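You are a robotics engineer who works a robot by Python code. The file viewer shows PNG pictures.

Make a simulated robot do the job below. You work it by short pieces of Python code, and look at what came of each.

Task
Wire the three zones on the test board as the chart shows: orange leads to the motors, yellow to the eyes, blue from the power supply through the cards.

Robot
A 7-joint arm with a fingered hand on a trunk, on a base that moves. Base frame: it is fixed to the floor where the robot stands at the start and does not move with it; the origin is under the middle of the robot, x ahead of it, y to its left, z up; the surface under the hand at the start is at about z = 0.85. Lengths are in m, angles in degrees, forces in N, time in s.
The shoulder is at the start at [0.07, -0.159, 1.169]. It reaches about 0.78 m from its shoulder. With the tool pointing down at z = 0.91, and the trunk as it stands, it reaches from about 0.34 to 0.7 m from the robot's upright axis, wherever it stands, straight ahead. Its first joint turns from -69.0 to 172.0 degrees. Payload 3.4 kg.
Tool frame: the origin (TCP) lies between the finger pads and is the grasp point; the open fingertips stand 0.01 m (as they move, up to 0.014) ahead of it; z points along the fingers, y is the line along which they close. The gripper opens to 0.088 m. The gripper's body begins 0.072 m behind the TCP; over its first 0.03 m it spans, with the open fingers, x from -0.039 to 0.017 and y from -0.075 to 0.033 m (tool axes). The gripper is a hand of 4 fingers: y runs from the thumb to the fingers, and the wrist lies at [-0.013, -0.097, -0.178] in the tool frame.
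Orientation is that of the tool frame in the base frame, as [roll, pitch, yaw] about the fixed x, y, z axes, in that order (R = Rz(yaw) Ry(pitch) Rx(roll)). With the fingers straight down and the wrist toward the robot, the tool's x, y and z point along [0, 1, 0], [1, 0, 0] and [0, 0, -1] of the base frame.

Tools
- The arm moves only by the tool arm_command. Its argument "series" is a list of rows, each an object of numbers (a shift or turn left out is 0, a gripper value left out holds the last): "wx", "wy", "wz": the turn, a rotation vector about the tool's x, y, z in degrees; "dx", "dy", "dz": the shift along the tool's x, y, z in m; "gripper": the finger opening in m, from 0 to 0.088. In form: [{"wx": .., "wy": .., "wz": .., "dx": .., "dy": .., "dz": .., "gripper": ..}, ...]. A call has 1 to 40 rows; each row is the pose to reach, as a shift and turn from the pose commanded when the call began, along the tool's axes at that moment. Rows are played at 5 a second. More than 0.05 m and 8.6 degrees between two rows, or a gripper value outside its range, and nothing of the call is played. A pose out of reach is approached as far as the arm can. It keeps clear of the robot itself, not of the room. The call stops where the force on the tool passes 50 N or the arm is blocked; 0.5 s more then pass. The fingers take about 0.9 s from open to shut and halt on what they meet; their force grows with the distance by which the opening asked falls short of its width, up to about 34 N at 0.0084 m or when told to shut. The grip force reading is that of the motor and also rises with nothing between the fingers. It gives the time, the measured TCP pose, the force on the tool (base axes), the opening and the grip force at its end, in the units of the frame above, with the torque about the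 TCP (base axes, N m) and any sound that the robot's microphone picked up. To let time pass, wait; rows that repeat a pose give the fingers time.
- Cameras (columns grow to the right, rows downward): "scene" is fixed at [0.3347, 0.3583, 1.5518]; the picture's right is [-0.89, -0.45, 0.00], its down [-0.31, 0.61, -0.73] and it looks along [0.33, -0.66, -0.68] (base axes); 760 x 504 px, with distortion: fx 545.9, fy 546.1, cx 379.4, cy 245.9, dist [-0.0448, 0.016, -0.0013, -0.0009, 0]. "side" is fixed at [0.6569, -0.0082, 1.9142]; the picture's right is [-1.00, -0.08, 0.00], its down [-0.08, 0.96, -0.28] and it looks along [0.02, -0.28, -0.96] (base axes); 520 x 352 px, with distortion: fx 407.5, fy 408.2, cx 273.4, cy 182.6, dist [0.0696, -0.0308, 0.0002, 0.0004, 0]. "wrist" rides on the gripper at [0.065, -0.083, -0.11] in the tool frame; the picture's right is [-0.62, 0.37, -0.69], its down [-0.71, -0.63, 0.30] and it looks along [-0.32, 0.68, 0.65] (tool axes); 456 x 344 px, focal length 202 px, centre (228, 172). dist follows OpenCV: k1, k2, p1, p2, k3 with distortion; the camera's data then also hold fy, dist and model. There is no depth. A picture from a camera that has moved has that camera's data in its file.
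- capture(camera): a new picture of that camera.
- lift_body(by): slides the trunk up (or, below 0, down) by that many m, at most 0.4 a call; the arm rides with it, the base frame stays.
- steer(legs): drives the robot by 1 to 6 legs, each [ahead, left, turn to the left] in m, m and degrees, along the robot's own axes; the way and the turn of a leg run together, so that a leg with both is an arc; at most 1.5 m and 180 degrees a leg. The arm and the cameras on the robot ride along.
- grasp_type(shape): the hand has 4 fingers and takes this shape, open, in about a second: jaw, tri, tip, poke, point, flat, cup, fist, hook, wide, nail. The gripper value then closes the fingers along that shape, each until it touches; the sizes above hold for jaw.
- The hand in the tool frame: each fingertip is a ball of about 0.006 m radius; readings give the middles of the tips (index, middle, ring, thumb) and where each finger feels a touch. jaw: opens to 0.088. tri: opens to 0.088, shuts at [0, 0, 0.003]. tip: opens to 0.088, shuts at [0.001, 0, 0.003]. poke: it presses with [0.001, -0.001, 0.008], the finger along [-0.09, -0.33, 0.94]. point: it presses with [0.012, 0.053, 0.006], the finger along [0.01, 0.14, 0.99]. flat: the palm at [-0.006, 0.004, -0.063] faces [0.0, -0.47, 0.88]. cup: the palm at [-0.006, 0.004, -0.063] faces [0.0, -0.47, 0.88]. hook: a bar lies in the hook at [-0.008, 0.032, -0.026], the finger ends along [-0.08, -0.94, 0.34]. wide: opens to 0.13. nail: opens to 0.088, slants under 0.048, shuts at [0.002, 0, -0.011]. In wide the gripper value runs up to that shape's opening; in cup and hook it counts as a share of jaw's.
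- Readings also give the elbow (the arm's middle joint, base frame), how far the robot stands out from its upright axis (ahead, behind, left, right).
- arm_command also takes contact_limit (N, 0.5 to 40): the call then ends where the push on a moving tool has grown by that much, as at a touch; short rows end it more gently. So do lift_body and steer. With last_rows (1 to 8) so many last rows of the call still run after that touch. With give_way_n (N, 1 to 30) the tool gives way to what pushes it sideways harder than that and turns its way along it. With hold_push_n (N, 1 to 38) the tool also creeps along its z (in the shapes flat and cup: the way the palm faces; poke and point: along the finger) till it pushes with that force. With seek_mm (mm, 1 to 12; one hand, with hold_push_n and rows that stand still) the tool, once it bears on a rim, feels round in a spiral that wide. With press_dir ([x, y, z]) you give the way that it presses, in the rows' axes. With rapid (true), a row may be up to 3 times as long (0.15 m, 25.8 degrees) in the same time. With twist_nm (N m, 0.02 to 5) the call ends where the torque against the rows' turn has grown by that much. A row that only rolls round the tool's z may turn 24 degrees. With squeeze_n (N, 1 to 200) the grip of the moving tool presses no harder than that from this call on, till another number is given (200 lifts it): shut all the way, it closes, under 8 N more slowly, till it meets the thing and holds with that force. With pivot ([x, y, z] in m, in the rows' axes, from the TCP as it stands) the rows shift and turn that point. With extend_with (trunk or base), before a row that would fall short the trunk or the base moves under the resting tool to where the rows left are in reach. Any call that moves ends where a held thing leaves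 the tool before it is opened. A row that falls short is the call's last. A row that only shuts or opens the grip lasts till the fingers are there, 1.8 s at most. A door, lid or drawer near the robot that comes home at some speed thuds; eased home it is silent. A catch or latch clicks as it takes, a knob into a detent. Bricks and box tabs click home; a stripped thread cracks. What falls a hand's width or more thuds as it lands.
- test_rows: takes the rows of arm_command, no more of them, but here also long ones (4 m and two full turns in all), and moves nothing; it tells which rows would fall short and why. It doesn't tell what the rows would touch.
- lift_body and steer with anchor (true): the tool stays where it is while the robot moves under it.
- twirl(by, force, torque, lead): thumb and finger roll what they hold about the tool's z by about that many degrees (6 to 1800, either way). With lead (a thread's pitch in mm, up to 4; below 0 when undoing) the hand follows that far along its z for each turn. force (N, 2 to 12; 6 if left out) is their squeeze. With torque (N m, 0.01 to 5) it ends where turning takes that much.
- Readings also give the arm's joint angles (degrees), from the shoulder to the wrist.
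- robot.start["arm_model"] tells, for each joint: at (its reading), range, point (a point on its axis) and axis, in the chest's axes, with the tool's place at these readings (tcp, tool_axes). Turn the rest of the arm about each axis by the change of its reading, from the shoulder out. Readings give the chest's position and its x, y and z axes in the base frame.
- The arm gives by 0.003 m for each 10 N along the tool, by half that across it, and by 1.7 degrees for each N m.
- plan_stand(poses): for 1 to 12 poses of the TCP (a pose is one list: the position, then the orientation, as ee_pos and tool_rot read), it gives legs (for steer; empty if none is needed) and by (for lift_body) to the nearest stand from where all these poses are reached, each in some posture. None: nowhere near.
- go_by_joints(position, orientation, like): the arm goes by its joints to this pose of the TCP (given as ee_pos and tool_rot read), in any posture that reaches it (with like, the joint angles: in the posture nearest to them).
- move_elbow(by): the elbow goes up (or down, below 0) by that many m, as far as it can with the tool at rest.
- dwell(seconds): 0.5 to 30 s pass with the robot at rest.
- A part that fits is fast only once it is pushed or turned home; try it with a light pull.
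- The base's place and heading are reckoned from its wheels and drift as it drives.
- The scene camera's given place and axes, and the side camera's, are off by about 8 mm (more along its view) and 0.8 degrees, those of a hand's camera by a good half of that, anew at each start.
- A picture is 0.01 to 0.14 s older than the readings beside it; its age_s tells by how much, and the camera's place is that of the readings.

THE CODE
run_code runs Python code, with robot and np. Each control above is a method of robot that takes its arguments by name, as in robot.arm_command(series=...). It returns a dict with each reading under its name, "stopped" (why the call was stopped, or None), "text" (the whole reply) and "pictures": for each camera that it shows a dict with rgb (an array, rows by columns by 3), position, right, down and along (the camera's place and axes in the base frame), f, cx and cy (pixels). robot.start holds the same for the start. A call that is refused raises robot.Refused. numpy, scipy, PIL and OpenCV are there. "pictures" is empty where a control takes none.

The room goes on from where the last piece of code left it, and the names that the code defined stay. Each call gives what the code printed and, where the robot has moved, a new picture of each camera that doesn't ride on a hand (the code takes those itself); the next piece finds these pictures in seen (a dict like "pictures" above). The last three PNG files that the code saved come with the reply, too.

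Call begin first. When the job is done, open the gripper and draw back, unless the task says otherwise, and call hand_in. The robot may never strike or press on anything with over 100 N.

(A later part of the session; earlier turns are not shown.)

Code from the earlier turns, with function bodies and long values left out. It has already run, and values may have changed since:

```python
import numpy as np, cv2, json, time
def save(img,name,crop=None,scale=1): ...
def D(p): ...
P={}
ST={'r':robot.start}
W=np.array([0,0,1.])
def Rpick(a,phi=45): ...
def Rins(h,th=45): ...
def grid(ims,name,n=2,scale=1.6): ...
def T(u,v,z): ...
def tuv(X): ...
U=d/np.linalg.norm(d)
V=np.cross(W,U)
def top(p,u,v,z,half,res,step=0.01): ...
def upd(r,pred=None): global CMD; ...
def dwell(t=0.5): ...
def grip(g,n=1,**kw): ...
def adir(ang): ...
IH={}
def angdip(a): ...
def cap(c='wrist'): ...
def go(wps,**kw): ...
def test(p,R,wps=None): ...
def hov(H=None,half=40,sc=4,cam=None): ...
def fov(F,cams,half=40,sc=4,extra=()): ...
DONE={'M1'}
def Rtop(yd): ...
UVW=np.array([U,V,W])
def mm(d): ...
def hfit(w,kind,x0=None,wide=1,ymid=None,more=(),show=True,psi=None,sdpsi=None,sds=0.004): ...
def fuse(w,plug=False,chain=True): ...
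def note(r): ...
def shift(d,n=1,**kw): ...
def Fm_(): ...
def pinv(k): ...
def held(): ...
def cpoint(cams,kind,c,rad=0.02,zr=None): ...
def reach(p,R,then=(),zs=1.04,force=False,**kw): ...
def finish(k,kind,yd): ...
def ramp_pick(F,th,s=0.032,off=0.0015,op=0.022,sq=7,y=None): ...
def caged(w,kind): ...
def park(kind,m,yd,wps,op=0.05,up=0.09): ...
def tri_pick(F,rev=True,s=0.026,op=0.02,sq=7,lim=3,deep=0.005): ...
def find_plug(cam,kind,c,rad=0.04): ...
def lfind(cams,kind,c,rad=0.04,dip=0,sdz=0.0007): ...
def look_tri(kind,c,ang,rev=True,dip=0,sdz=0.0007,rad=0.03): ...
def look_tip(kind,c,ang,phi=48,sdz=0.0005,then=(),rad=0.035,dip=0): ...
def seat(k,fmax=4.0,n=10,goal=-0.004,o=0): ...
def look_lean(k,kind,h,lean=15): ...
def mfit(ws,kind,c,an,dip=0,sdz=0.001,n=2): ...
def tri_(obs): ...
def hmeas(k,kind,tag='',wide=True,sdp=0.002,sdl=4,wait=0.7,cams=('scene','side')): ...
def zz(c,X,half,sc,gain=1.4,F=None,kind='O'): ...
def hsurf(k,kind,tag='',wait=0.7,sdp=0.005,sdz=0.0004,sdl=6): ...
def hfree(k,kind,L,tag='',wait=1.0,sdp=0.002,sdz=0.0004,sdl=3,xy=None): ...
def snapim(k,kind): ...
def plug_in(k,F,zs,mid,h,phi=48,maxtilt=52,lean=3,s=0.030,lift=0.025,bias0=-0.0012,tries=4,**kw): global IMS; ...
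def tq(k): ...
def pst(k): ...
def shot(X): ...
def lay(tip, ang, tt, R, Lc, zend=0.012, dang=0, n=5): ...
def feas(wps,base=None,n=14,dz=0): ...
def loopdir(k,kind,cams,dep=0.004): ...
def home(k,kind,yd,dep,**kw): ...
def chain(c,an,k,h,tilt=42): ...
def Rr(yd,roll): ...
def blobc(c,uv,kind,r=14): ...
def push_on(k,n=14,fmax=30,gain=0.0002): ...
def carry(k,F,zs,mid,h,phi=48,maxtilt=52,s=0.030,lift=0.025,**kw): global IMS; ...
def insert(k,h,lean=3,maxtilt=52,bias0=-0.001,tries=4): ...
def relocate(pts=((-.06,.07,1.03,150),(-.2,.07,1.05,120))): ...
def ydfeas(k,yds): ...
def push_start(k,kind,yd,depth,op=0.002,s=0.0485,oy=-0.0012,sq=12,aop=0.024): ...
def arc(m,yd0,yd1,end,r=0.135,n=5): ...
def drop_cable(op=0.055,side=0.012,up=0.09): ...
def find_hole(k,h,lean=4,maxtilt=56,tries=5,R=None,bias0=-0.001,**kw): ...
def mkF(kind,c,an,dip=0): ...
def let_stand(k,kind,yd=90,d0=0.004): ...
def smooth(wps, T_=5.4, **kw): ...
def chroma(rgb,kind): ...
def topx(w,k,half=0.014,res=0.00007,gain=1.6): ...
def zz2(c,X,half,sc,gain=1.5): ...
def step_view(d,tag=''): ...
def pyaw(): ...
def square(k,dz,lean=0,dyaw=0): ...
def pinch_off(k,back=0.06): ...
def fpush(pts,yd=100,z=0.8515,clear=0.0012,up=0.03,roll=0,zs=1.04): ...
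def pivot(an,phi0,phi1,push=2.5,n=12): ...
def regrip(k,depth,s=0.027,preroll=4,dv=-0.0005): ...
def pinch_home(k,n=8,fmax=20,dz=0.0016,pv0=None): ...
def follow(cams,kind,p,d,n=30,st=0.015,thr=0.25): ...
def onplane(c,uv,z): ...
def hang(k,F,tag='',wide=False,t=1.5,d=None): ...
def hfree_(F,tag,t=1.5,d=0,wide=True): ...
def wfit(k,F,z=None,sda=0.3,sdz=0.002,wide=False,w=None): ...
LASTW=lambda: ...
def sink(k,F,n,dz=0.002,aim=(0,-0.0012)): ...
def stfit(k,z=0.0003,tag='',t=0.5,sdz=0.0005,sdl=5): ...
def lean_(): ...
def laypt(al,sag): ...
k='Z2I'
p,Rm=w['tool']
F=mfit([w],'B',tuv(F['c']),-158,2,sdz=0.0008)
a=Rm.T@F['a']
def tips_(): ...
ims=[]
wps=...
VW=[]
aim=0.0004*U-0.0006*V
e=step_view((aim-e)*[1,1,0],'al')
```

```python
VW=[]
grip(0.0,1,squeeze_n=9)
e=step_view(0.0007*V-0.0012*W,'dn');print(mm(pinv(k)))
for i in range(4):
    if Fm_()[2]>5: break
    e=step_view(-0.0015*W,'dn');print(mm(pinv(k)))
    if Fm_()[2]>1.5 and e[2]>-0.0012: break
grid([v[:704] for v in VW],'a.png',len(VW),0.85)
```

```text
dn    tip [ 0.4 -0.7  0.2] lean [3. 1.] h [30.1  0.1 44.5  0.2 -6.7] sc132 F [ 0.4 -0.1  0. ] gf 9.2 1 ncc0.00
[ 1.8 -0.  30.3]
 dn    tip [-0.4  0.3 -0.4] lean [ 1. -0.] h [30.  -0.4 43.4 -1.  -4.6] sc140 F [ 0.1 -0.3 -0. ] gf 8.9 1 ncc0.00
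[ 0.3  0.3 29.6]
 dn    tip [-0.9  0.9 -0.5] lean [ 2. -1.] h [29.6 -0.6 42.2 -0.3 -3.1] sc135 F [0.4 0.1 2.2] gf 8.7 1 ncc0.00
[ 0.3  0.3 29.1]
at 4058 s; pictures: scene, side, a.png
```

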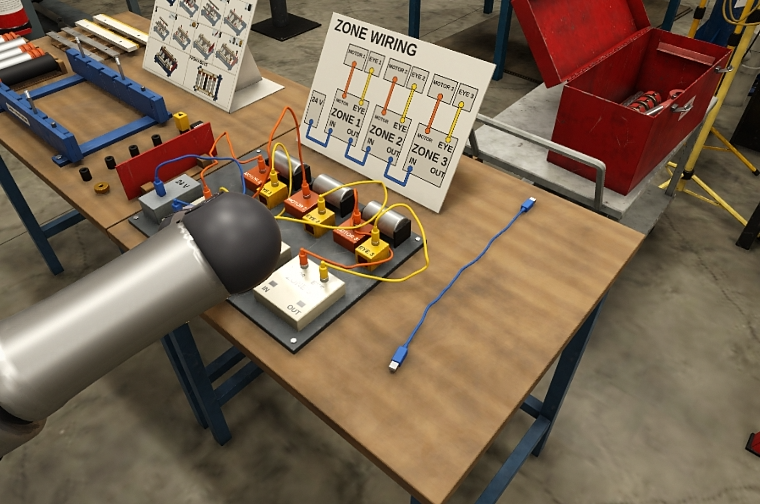

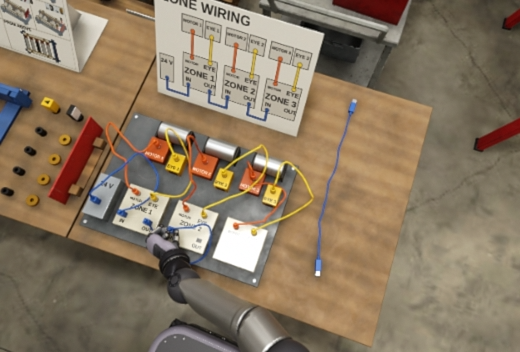

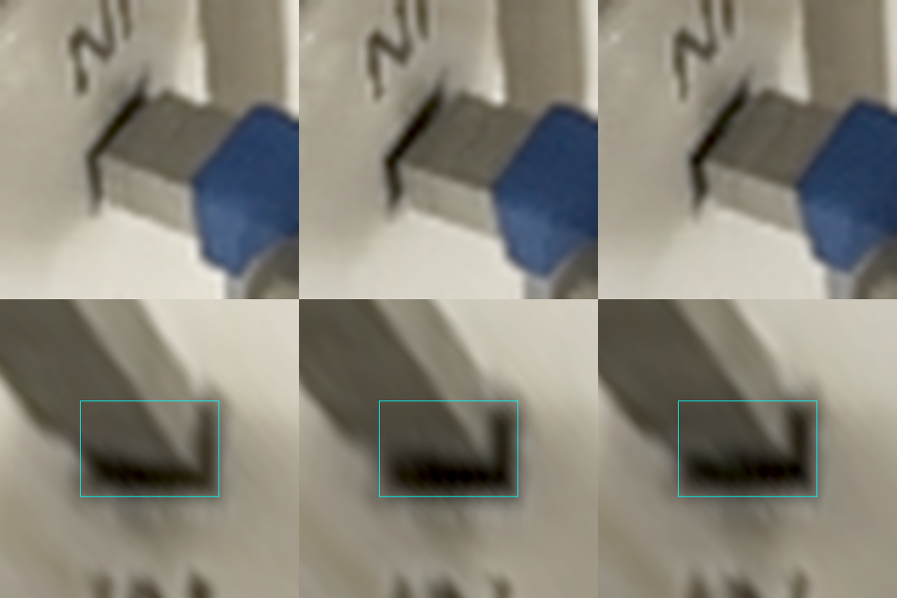

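```python
VW=[]
e=step_view(0.0025*W,'up');e=step_view(0.0016*U-0.0019*V,'corr')
for i in range(4):
    e=step_view(-0.0012*W,'dn');print(mm(pinv(k)))
    if Fm_()[2]>1.5: break
grid([v[:704] for v in VW],'a.png',len(VW),0.7)
```

```text
up    tip [-1.6  2.8  3.2] lean [ 4. -4.] h [28.8 -0.7 39.1  1.1 -2.2] sc123 F [-0.2 -0.   0.1] gf 9.0 1 ncc0.00
 corr  tip [ 2.3 -1.9  1.2] lean [0. 1.] h [29.9 -0.5 44.7 -2.  -1.6] sc134 F [ 0.3 -0.1  0.3] gf 9.3 1 ncc0.00
 dn    tip [ 2.2 -0.1  0.4] lean [ 2. -3.] h [29.6  0.2 40.1 -0.5  0.1] sc130 F [-0.1  0.1  0.3] gf 8.8 1 ncc0.00
[ 3.3 -1.7 29.9]
 dn    tip [1.3 0.3 0. ] lean [ 3. -5.] h [28.5  0.7 38.1  0.3 -0.3] sc111 F [-0.5 -0.4  1.6] gf 9.2 1 ncc0.00
[ 2.9 -2.3 28.4]
at 4063 s; pictures: scene, side, a.png
```

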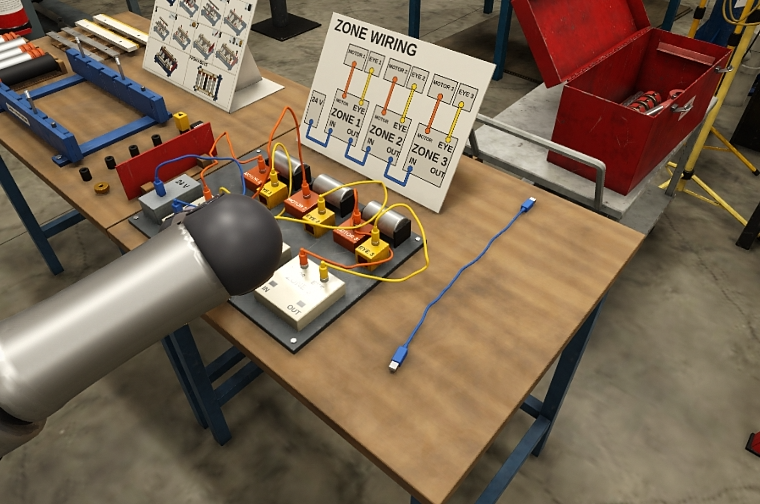

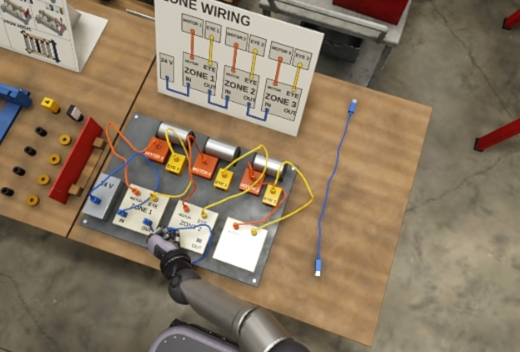

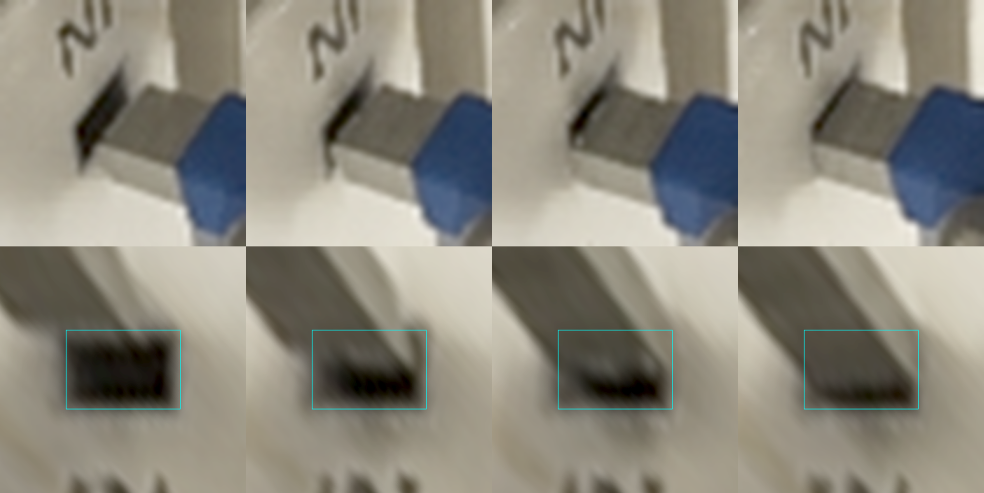

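```python
VW=[]
e=step_view(0.0012*W,'up');e=step_view(-0.0006*U-0.0013*V,'corr')
for i in range(4):
    e=step_view(-0.0012*W,'dn');print(mm(pinv(k)))
    if Fm_()[2]>1.5: break
grid([v[:704] for v in VW],'a.png',len(VW),0.8)
```

```text
up    tip [1.6 0.1 1.9] lean [ 2. -4.] h [26.9  0.4 39.8 -0.6 -1.2] sc106 F [-0.6  0.3  0.1] gf 8.9 1 ncc0.00
 corr  tip [ 1.8 -3.3  1.6] lean [0. 0.] h [27.2  0.4 43.7 -2.  -1.6] sc118 F [-0.1  0.   0.4] gf 8.8 1 ncc0.00
 dn    tip [ 1.  -1.8  0.7] lean [ 2. -4.] h [26.5  0.4 39.6 -0.2 -1.8] sc117 F [-0.8 -0.6  1.4] gf 9.1 1 ncc0.00
[ 2.1 -3.6 27.2]
 dn    tip [ 1.1 -2.2  0.9] lean [ 2. -2.] h [26.6  0.5 41.7 -0.2 -2.1] sc121 F [-0.1 -0.1  1.2] gf 9.6 1 ncc0.00
[ 2.2 -3.  27.4]
 dn    tip [ 0.7 -0.8  0.2] lean [ 5. -5.] h [25.9  0.5 37.9  2.1 -3.6] sc114 F [-0.7 -0.2  3.2] gf 9.3 1 ncc0.00
[ 3.  -3.3 25.9]
at 4069 s; pictures: scene, side, a.png
```

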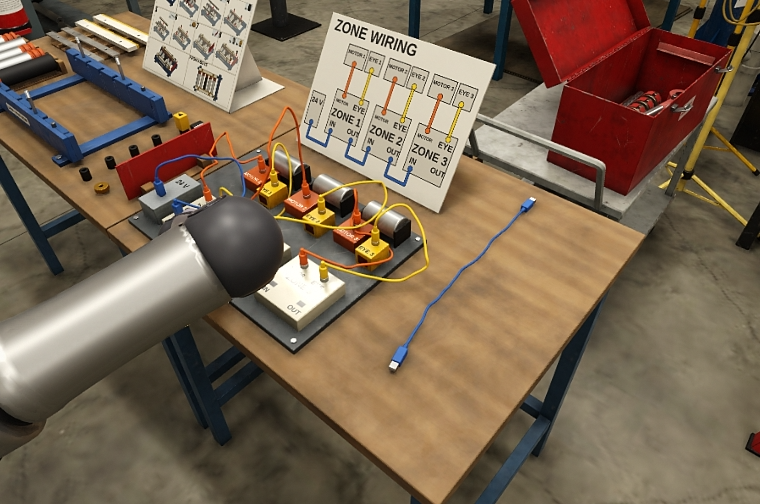

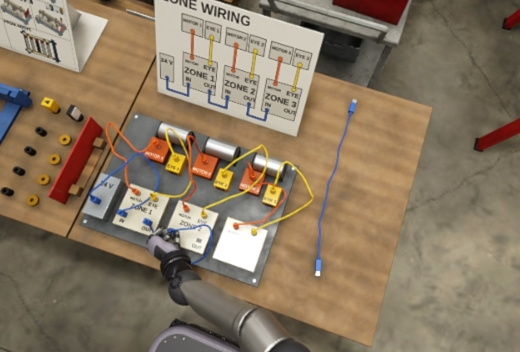

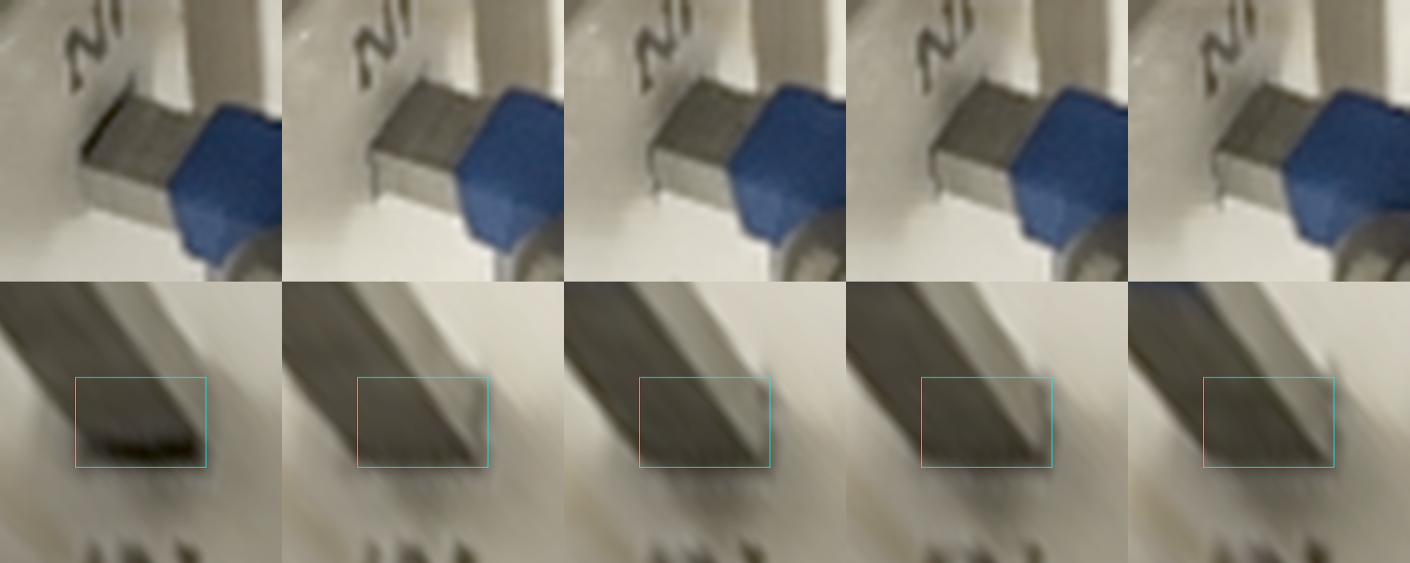

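```python
VW=[]
e=step_view(-0.0018*U+0.002*V,'centre');print(mm(pinv(k)))
for i in range(3):
    pv=pinv(k);e=step_view(-np.clip(0.4*(pv@U-0.0005),-.0007,.0007)*U-np.clip(0.4*(pv@V+0.0007),-.0007,.0007)*V-0.0015*W,'dn');print(mm(pinv(k)),tips_())
    if Fm_()[2]>6: break
grid([v[:704] for v in VW],'a.png',len(VW),0.8)
```

```text
centre tip [-0.1  0.2 -0.4] lean [ 4. -3.] h [26.1  0.5 39.8  0.9 -2.8] sc121 F [ 0.5 -0.4  3. ] gf 9.1 1 ncc0.00
[ 1.5 -1.4 25.7]
 dn    tip [-0.3  0.3 -0.3] lean [ 3. -4.] h [25.8  0.6 39.3  0.6 -3. ] sc117 F [ 0.3 -0.4  3.6] gf 9.5 1 ncc0.00
[ 1.2 -1.5 25.4] [[1.4, 10.7, 2.6], [0.8, -12.8, 2.4]]
 dn    tip [-2.   2.5 -1.9] lean [ 6. -9.] h [25.3  0.8 34.6  3.2 -4.1] sc98 F [-0.1 -0.6  4.8] gf 8.5 1 ncc0.00
[ 0.8 -1.3 23. ] [[1.4, 10.7, 2.6], [0.8, -12.8, 2.4]]
 dn    tip [-0.5 -0.2 -3.5] lean [ 2. -2.] h [25.8  0.5 41.8 -0.4 -3.3] sc78 F [-0.1 -0.4  5.4] gf 8.7 1 ncc0.00
[ 0.5 -0.9 22.2] [[1.4, 10.7, 2.6], [1.1, -11.4, 2.2]]
at 4073 s; pictures: scene, side, a.png
```

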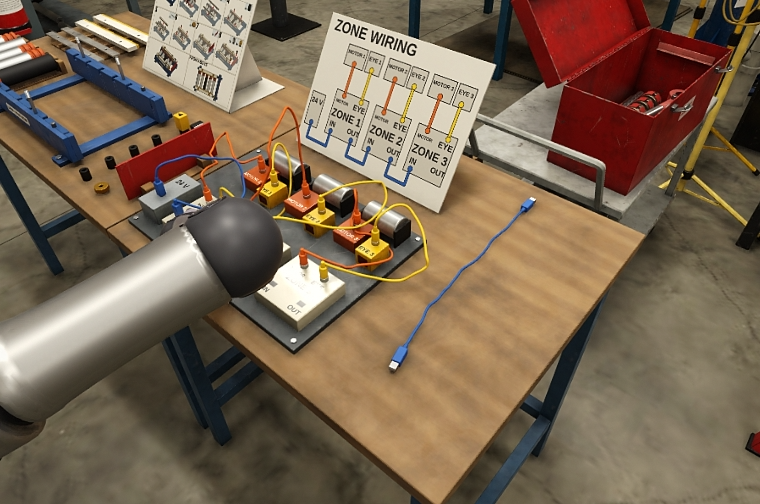

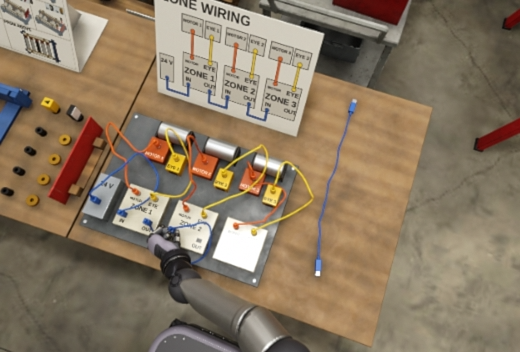

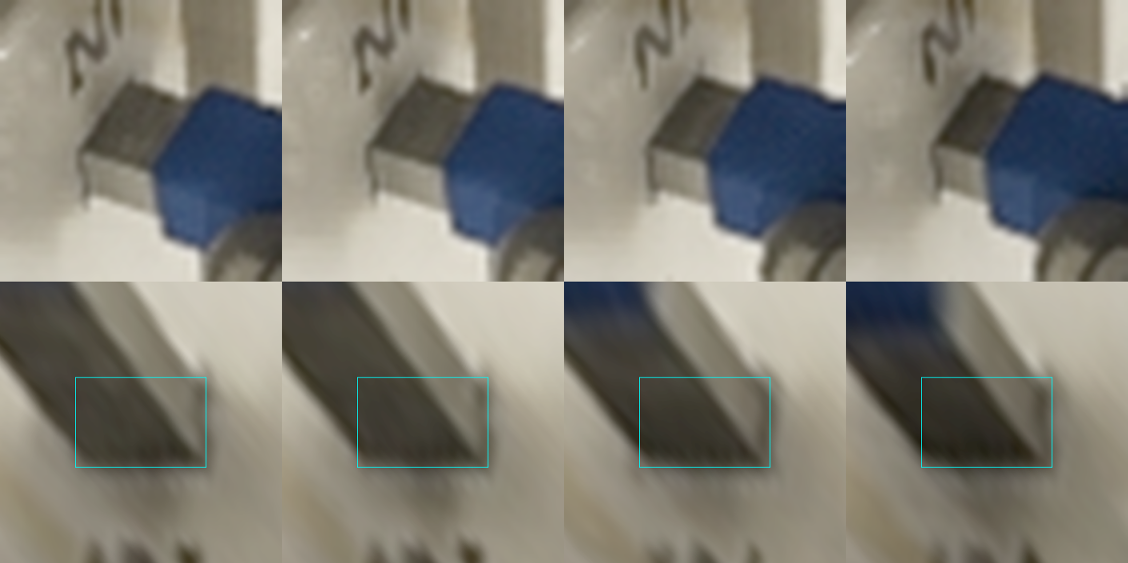

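```python
VW=[]
ok=pinch_home(k,7,20,pv0=UVW.T@np.array([0.0005,-0.0007,0]));print(ok)
grid([v[:352] for v in VW],'a.png',len(VW),0.7)
```

```text
push  tip [-0.3 -0.5 -3.6] lean [ 2. -3.] h [25.8  1.1 40.9 -0.3 -2.6] sc88 F [-0.1 -1.1  5.3] gf 12.0 1 ncc0.00
    pin [ 0.8 -1.7 22.2] [[0, 7, 3], None, None, [1, -9, 2]]
 push  tip [-0.2 -0.5 -3.8] lean [ 2. -2.] h [25.2  1.5 41.  -0.3 -3.1] sc75 F [-0.1 -1.7  7.8] gf 12.6 1 ncc0.00
    pin [ 0.9 -1.6 21.4] [[1, 8, 3], None, None, [0, -8, 2]]
 push  tip [ 0.  -0.5 -4.2] lean [ 2. -1.] h [24.8  1.4 42.4 -0.4 -3.7] sc75 F [ 0.4 -1.6  8.3] gf 14.6 1 ncc0.00
    pin [ 1.  -1.1 20.6] [[1, 7, 2], None, None, [1, -7, 2]]
 push  tip [-1.4  2.1 -5.2] lean [ 3. -6.] h [24.9  0.9 37.5 -0.5 -3.8] sc67 F [ 0.5 -1.1  9.6] gf 15.0 1 ncc0.00
    pin [-0.3 -0.6 19.6] [[2, 7, 3], None, None, [0, -8, 2]]
 push  tip [-1.8  2.1 -5.9] lean [ 2. -7.] h [24.9  0.7 36.6 -0.8 -3.6] sc55 F [ 1.4 -1.8 13.3] gf 16.7 1 ncc0.00
    pin [-0.8 -1.1 18.8] [[1, 7, 3], None, None, [0, -8, 2]]
   HEARD snap
 push  tip [-0.8 -0.4 -9.6] lean [ 2. -2.] h [25.1  1.  41.7 -0.5 -2. ] sc50 F [ 0.6 -1.4  9. ] gf 20.5 1 ncc0.00
    pin [ 0.1 -1.3 15.5] [[1, 7, 3], None, None, [1, -8, 2]]
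SNAP
True
at 4080 s; pictures: scene, side, a.png
```

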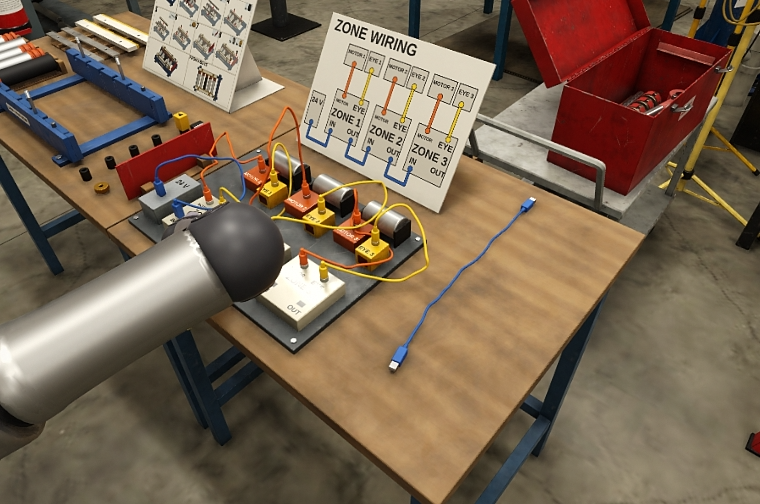

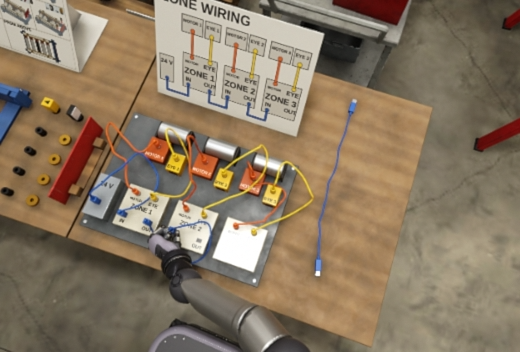

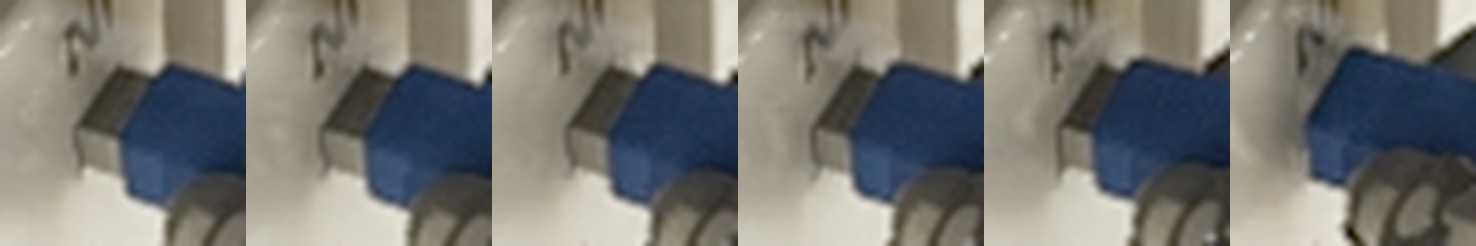

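```python
ims=pinch_off(k,0.045);grid(ims,'a.png',2,1);print(sorted(DONE),np.round(Fm_(),1))
r=shift(0.08*W-0.01*V,8,contact_limit=2.5);note(dwell(0.5));print(r['stopped']);w=fuse(cap(),chain=False);sd_=cap('side');s=cap('scene');save(top(sd_,-.08,.10,.87,(0.33,0.2),0.0006,0.05),'c.png');save(w['rgb'],'b.png',scale=2)
```

```text
pull [-0.9 -1.3 -3.1] z 17.7 True
['E1', 'E2', 'E3', 'M1', 'M2', 'M3', 'PS', 'Z1E', 'Z1I', 'Z1M', 'Z1O', 'Z2E', 'Z2I', 'Z2M', 'Z3E', 'Z3M'] [ 0.1 -0.4 -0.1]
None
at 4094 s; pictures: scene, side, a.png, c.png, b.png
```

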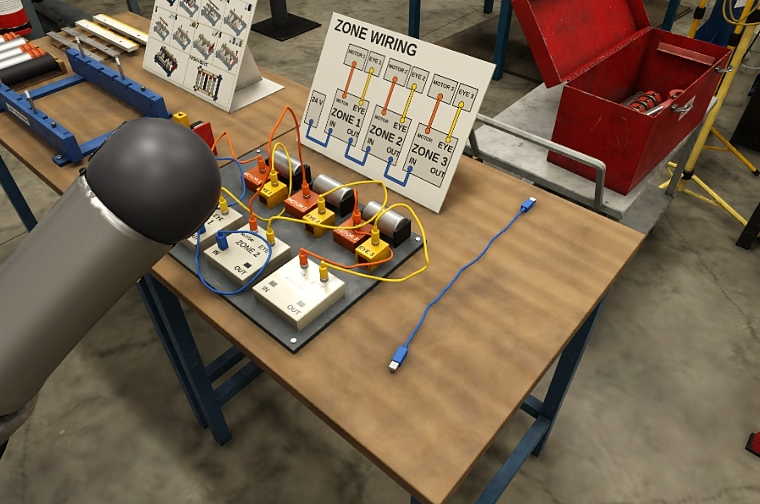

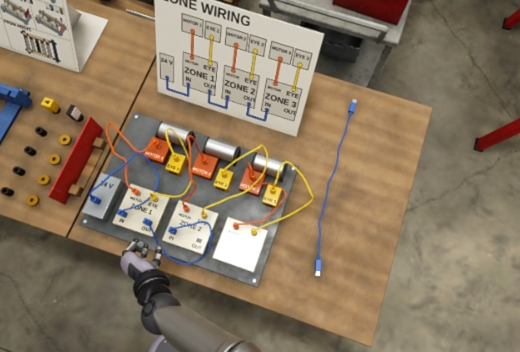

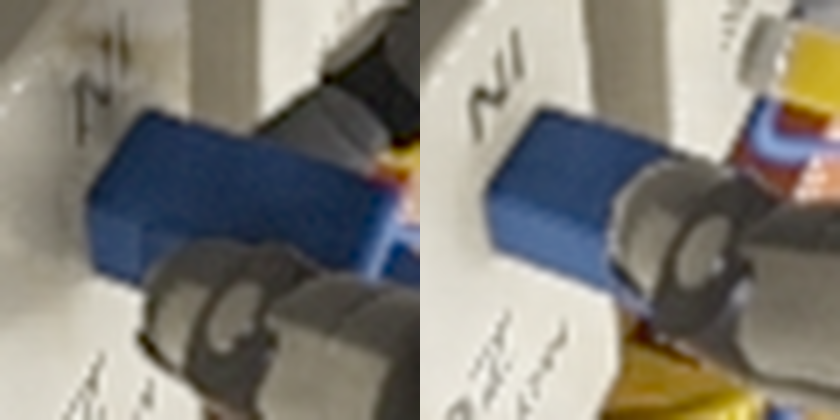

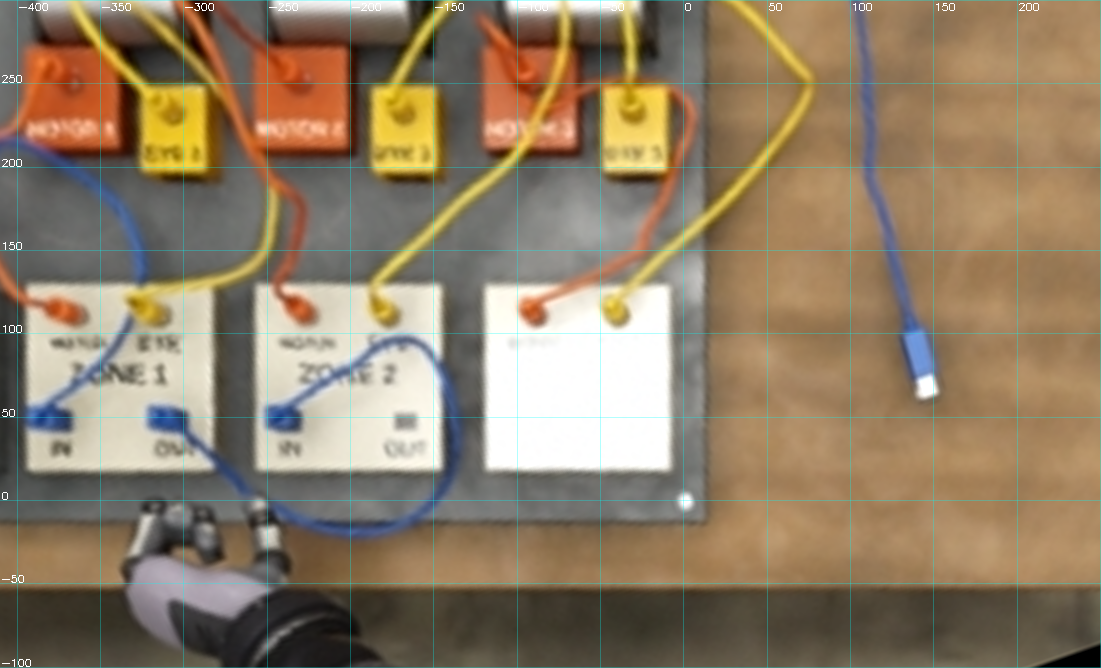

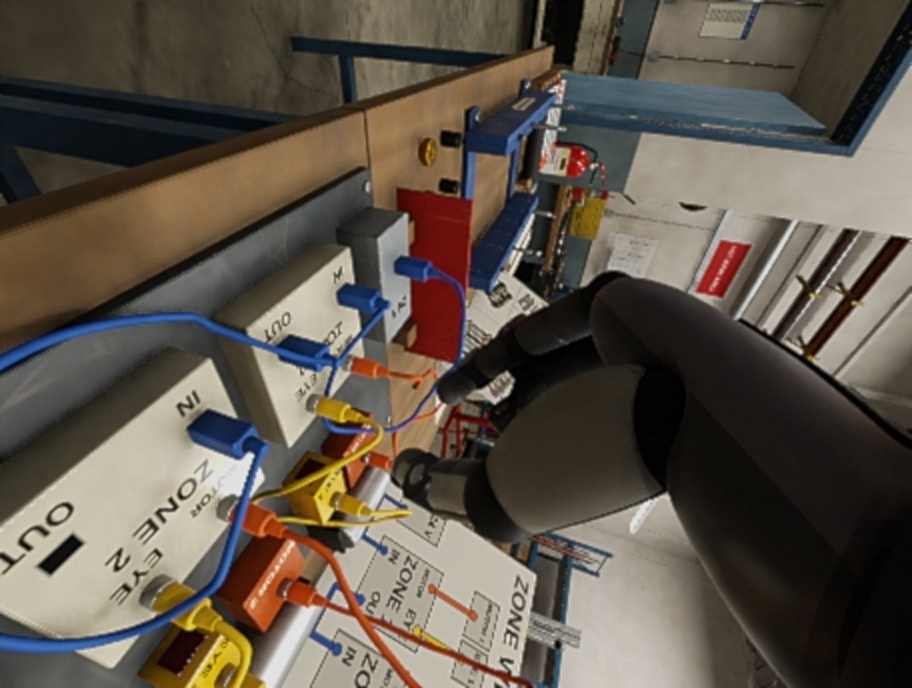

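```python
for c in((-.20,.07,.93),(-.16,.09,.93),(-.135,.05,.91),(-.135,.02,.90),(-.15,-.005,.89),(-.19,-.02,.88),(-.24,-.005,.89)):
    cpoint([w,sd_,s],'B',c,0.012,zr=(.855,.97))
save(s['rgb'],'b.png',crop=(130,150,360,340),scale=4.5)
```

```text
cable at [-0.1944  0.066   0.936 ] ang 27 slope 12 spread [0.7 1.9 7.1] max 1.04
cable at [-0.1602  0.0897  0.9172] ang 56 slope -62 spread [0.7 1.1 2.5] max 0.78
cable at [-0.136   0.0585  0.8925] ang 108 slope -63 spread [0.8 1.7 2.1] max 0.90
Traceback (most recent call last):
  File "code467", line 2, in <module>
    cpoint([w,sd_,s],'B',c,0.012,zr=(.855,.97))
    ~~~~~~^^^^^^^^^^^^^^^^^^^^^^^^^^^^^^^^^^^^^
  File "code145", line 10, in cpoint
    m=(g*w_[:,None]).sum(0)/w_.sum();ev,vec=np.linalg.eigh(((g-m).T*w_)@(g-m)/w_.sum());t=vec[:,2];t=t*np.sign(t[1] if abs(t[1])>.3 else t[0])
                                            ~~~~~~~~~~~~~~^^^^^^^^^^^^^^^^^^^^^^^^^^^^^
numpy.linalg.LinAlgError: Eigenvalues did not converge
at 4094 s; pictures: none, as the robot has not moved
```

```python
go([(T(-.2,-.03,1.02),Rpick(adir(-130),-15)),(T(-.16,-.015,0.97),Rtop(110))],quiet=True);upd(robot.grasp_type(shape='tri'));grip(0.02,2);dwell(.5);w=fuse(cap(),chain=False);print(w['ks'])
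for c in((-.133,.04,.9),(-.135,.02,.90),(-.15,-.005,.89),(-.17,-.015,.88),(-.19,-.02,.88),(-.21,-.018,.88),(-.24,-.005,.89)):
    try: cpoint([w,sd_,s],'B',c,0.009,zr=(.852,.92))
    except Exception as e: print(c,'none')
save(w['rgb'],'a.png',scale=2);save(s['rgb'],'b.png',crop=(130,150,360,340),scale=4.5)
```

```text
['Z2O', 'Z3O']
cable at [-0.1343  0.0451  0.8881] ang 90 slope 29 spread [1.  2.1 3.1] max 0.91
cable at [-0.1404  0.0147  0.8736] ang 57 slope 39 spread [0.8 2.1 4.3] max 0.74
cable at [-0.1539 -0.0028  0.8663] ang 43 slope 10 spread [0.8 2.9 4.5] max 0.77
cable at [-0.1737 -0.0141  0.8648] ang 27 slope -14 spread [0.8 4.2 5.3] max 0.89
cable at [-0.1913 -0.0178  0.8658] ang 9 slope -15 spread [0.9 5.3 5.4] max 1.06
cable at [-0.2095 -0.0164  0.8641] ang -20 slope 35 spread [0.9 5.  6. ] max 1.04
cable at [-0.2373 -0.0083  0.8664] ang 154 slope 3 spread [0.8 4.2 5. ] max 0.93
at 4101 s; pictures: scene, side, a.png, b.png
```

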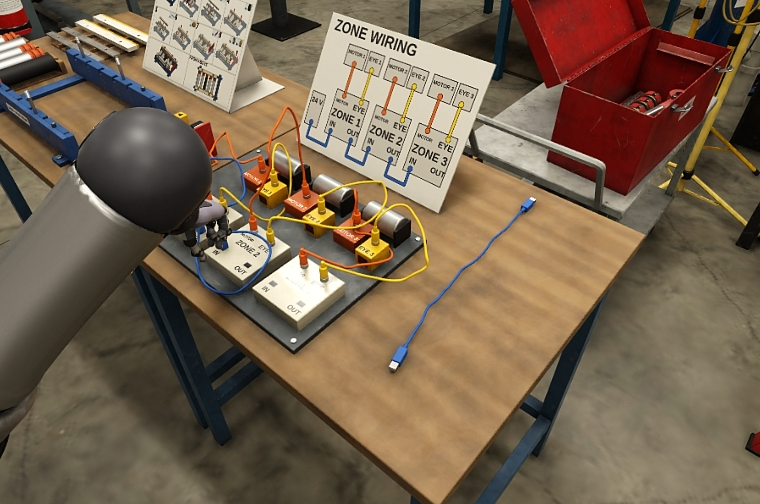

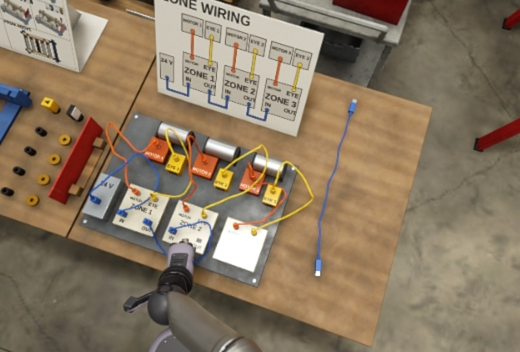

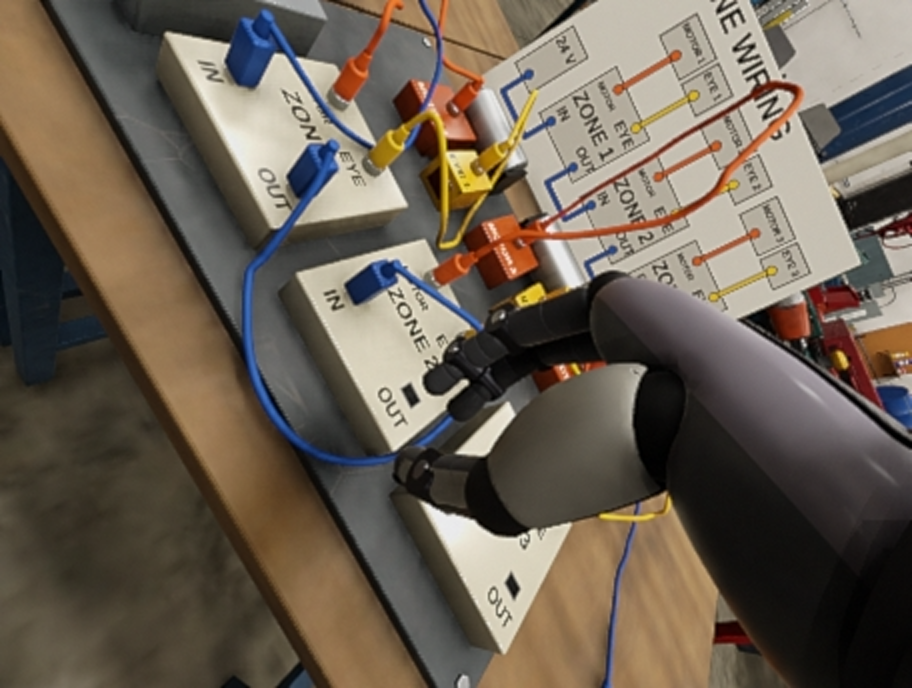

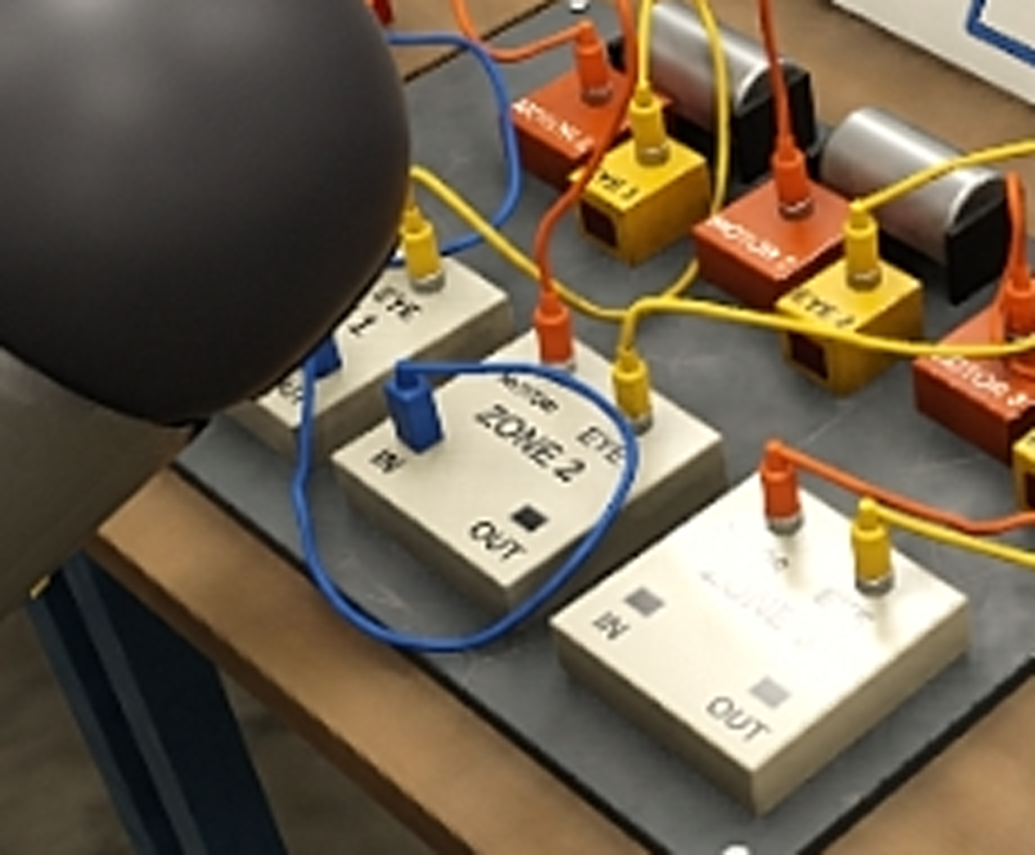

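```python
for B in((-.135,-.45),(-.05,-.42),(-.05,-.38),(0,-.40),(-.1,-.40)):
    o1=feas([(T(.14,.09,.92),Rtop(195)),(T(.14,.09,.857),Rtop(195)),(T(.15,-.02,.89),Rtop(170)),(T(.05,-.01,.93),Rtop(130)),(T(-.126,.035,.93),Rtop(105)),(T(-.126,.035,.897),Rtop(105))],B)
    o2=[round(feas(chain((-.126,.04,.897),an,'Z2O',90),B)[0]) for an in(-180,-165)]
    o3=[round(feas(chain((-.126,.04,.897),an,'Z3I',90),B)[0]) for an in(-180,-165)]
    print(B,round(o1[0]),o2,o3)
```

```text
(-0.135, -0.45) 21 [27, 27] [24, 24]
(-0.05, -0.42) 12 [12, 11] [21, 21]
(-0.05, -0.38) 4 [16, 8] [13, 13]
(0, -0.4) 8 [9, 26] [19, 22]
(-0.1, -0.4) 0 [17, 9] [14, 14]
at 4101 s; pictures: none, as the robot has not moved
```

```python
then=[(T(.14,.09,.857),Rtop(195)),(T(.15,-.02,.89),Rtop(170)),(T(.05,-.01,.93),Rtop(130)),(T(-.126,.035,.93),Rtop(105)),(T(-.126,.035,.897),Rtop(105))]
go([(T(-.10,-.02,1.03),Rtop(120)),(T(.05,.0,1.03),Rtop(150))],quiet=True);dwell(.5);w0=fuse(cap(),chain=False);print(w0['ks'])
reach(T(.16,.06,.93),Rtop(195),then);dwell(.5);w=fuse(cap(),chain=False);print(w['ks'],ST['r']['joint angles'])
F=mfit([w],'B',(.14,.088,.857),-75,sdz=.0006);save(fov(F,[w],40,6),'a.png');save(w['rgb'],'b.png',scale=2)
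```

```text
[]
[] [109.1, 42.9, 39.1, 58.5, -20.0, -80.8, -115.6]
B centre [0.1431 0.0894 0.8583] ang/dip [-76.4   3. ] y [-0.97 -0.24  0.02] sc 71 sg [0.5 0.3 0.6 2.2 2.9 3. ]
at 4109 s; pictures: scene, side, a.png, b.png
```

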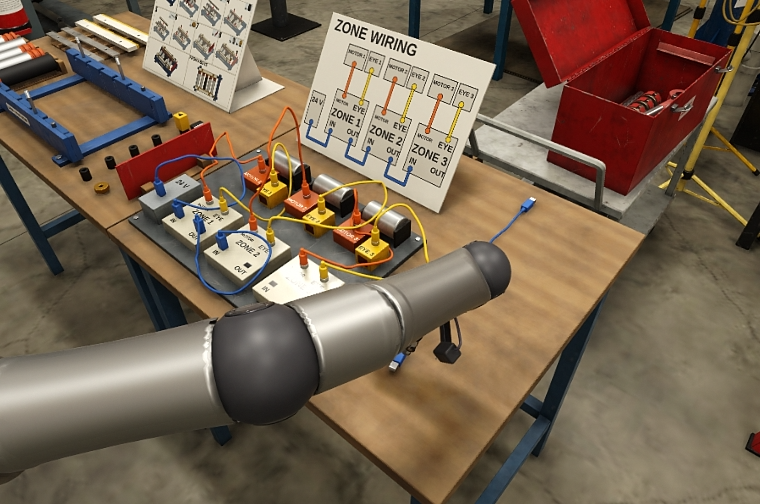

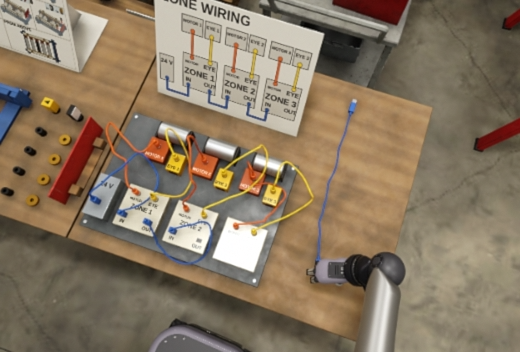

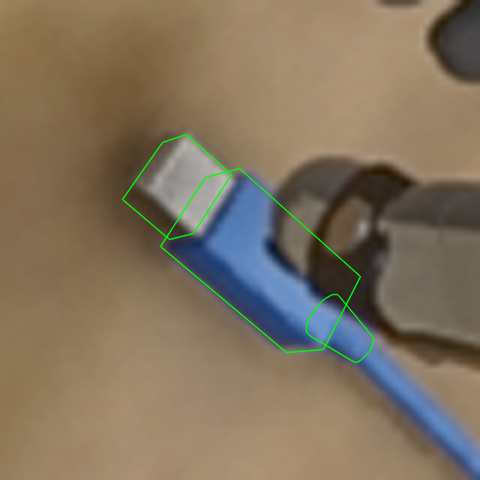

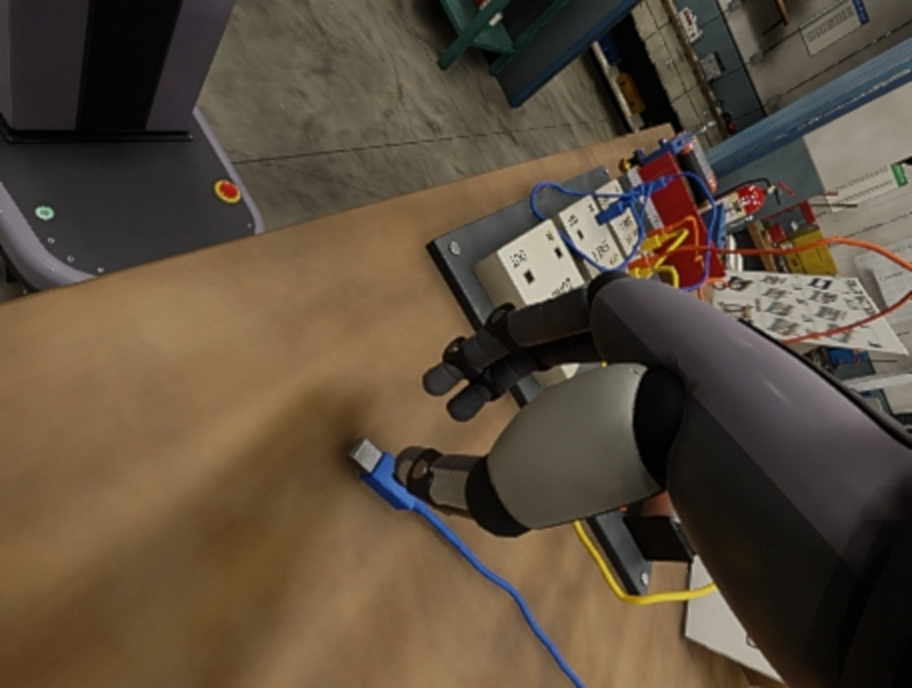

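```python
F=mkF('B',(.143,.0894,.857),-76.4)
go([(F['c']+0.035*W,Rtop(193.6))],quiet=True);dwell(.5);w=fuse(cap(),chain=False);F=mfit([w],'B',tuv(F['c']),-76.4,sdz=.0003);F=mkF('B',(*tuv(F['c'])[:2],.857),angdip(F['a'])[0])
R=tri_pick(F,rev=False,s=.027,op=.02,sq=10);a=cap();shift(0.02*W,4);note(dwell(.5));w=cap();print(ST['r'].get('touch'),np.round(np.array(ST['r']['fingertips'])*1e3,1).tolist())
grid([zz2(a,a['tool'][0],60,4),zz2(w,w['tool'][0],60,4)],'a.png',2,1)
```

```text
B centre [0.1422 0.09   0.8586] ang/dip [-75.7   3.5] y [-0.97 -0.25 -0.  ] sc 86 sg [0.4 0.2 0.3 1.3 1.8 2.6]
down 0.7 [[0.0093, 0.0173, 0.0102], None, None, [0.003, -0.0198, 0.0094]] [0.1, 0.3, 4.9]
 t 4116.3 uvz [0.141  0.0904 0.8608] Fuvw [-1.2  0.7  3.8] w 0.0097 gf 9.8 q [  92   32   42   38  -15  -82 -121]   {'mean force': [1.22, 0.06, 4.28], 'touch': [[0.0069, 0.0086, 0.0063], [-0.0078, 0.0074, 0.0028], None, [0.0001, -0.0088, 0.0031]]}
[[0.0071, 0.0069, 0.0033], [-0.0079, 0.0067, 0.0025], None, [0.0, -0.008, 0.0021]] [[8.1, 10.6, 3.8], [-6.8, 10.8, 3.1], [-21.3, -3.8, -55.0], [1.0, -12.3, 3.6]]
at 4118 s; pictures: scene, side, a.png
```

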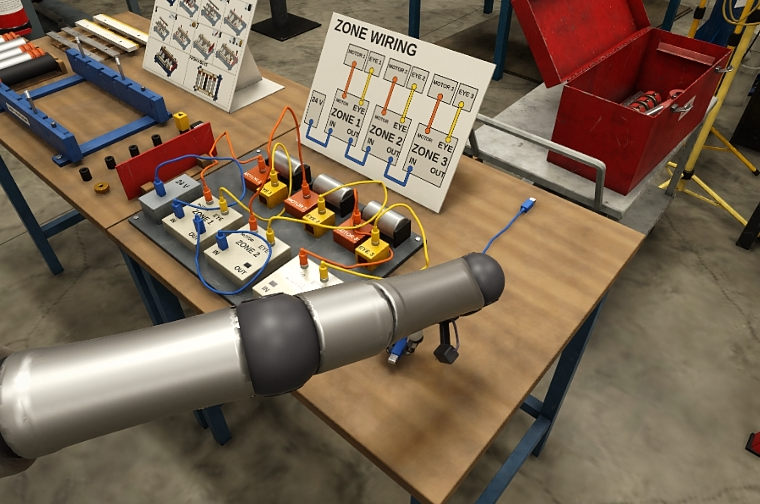

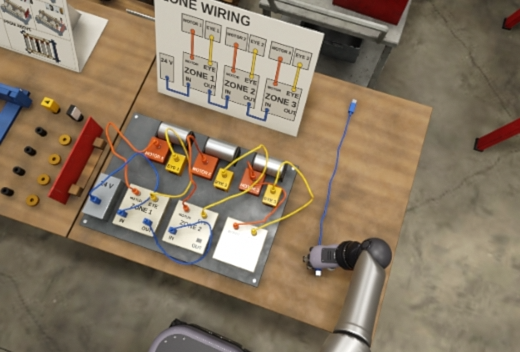

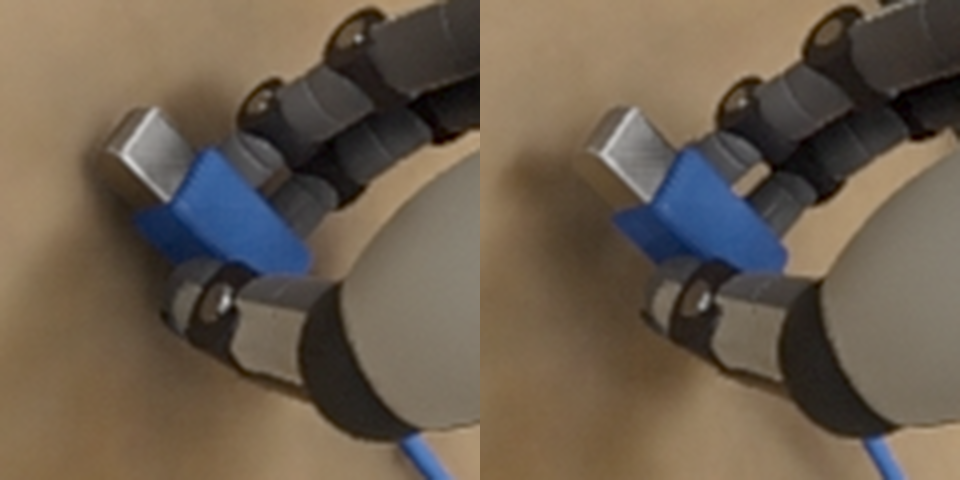

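```python
wps=[(T(.17,.02,.885),Rtop(190)),(T(.16,-.05,.90),Rtop(170)),(T(.08,-.07,.935),Rtop(140)),(T(-.03,-.03,.94),Rtop(115)),(T(-.125,.035,.93),Rtop(102))]
print(test(None,None,wps))
r=smooth(wps,7.6);note(dwell(.5));w=fuse(cap(),chain=False);print(ST['r'].get('touch'),np.round(Fm_(),1),w['ks'])
save(w['rgb'],'a.png',scale=2)
```

```text
every row is in reach
[[0.008, 0.0066, 0.0038], [-0.0068, 0.0067, 0.0031], None, [-0.0003, -0.0076, 0.0026]] [ 0.1 -0.  -0.2] ['Z2O', 'Z3O']
at 4127 s; pictures: scene, side, a.png
```

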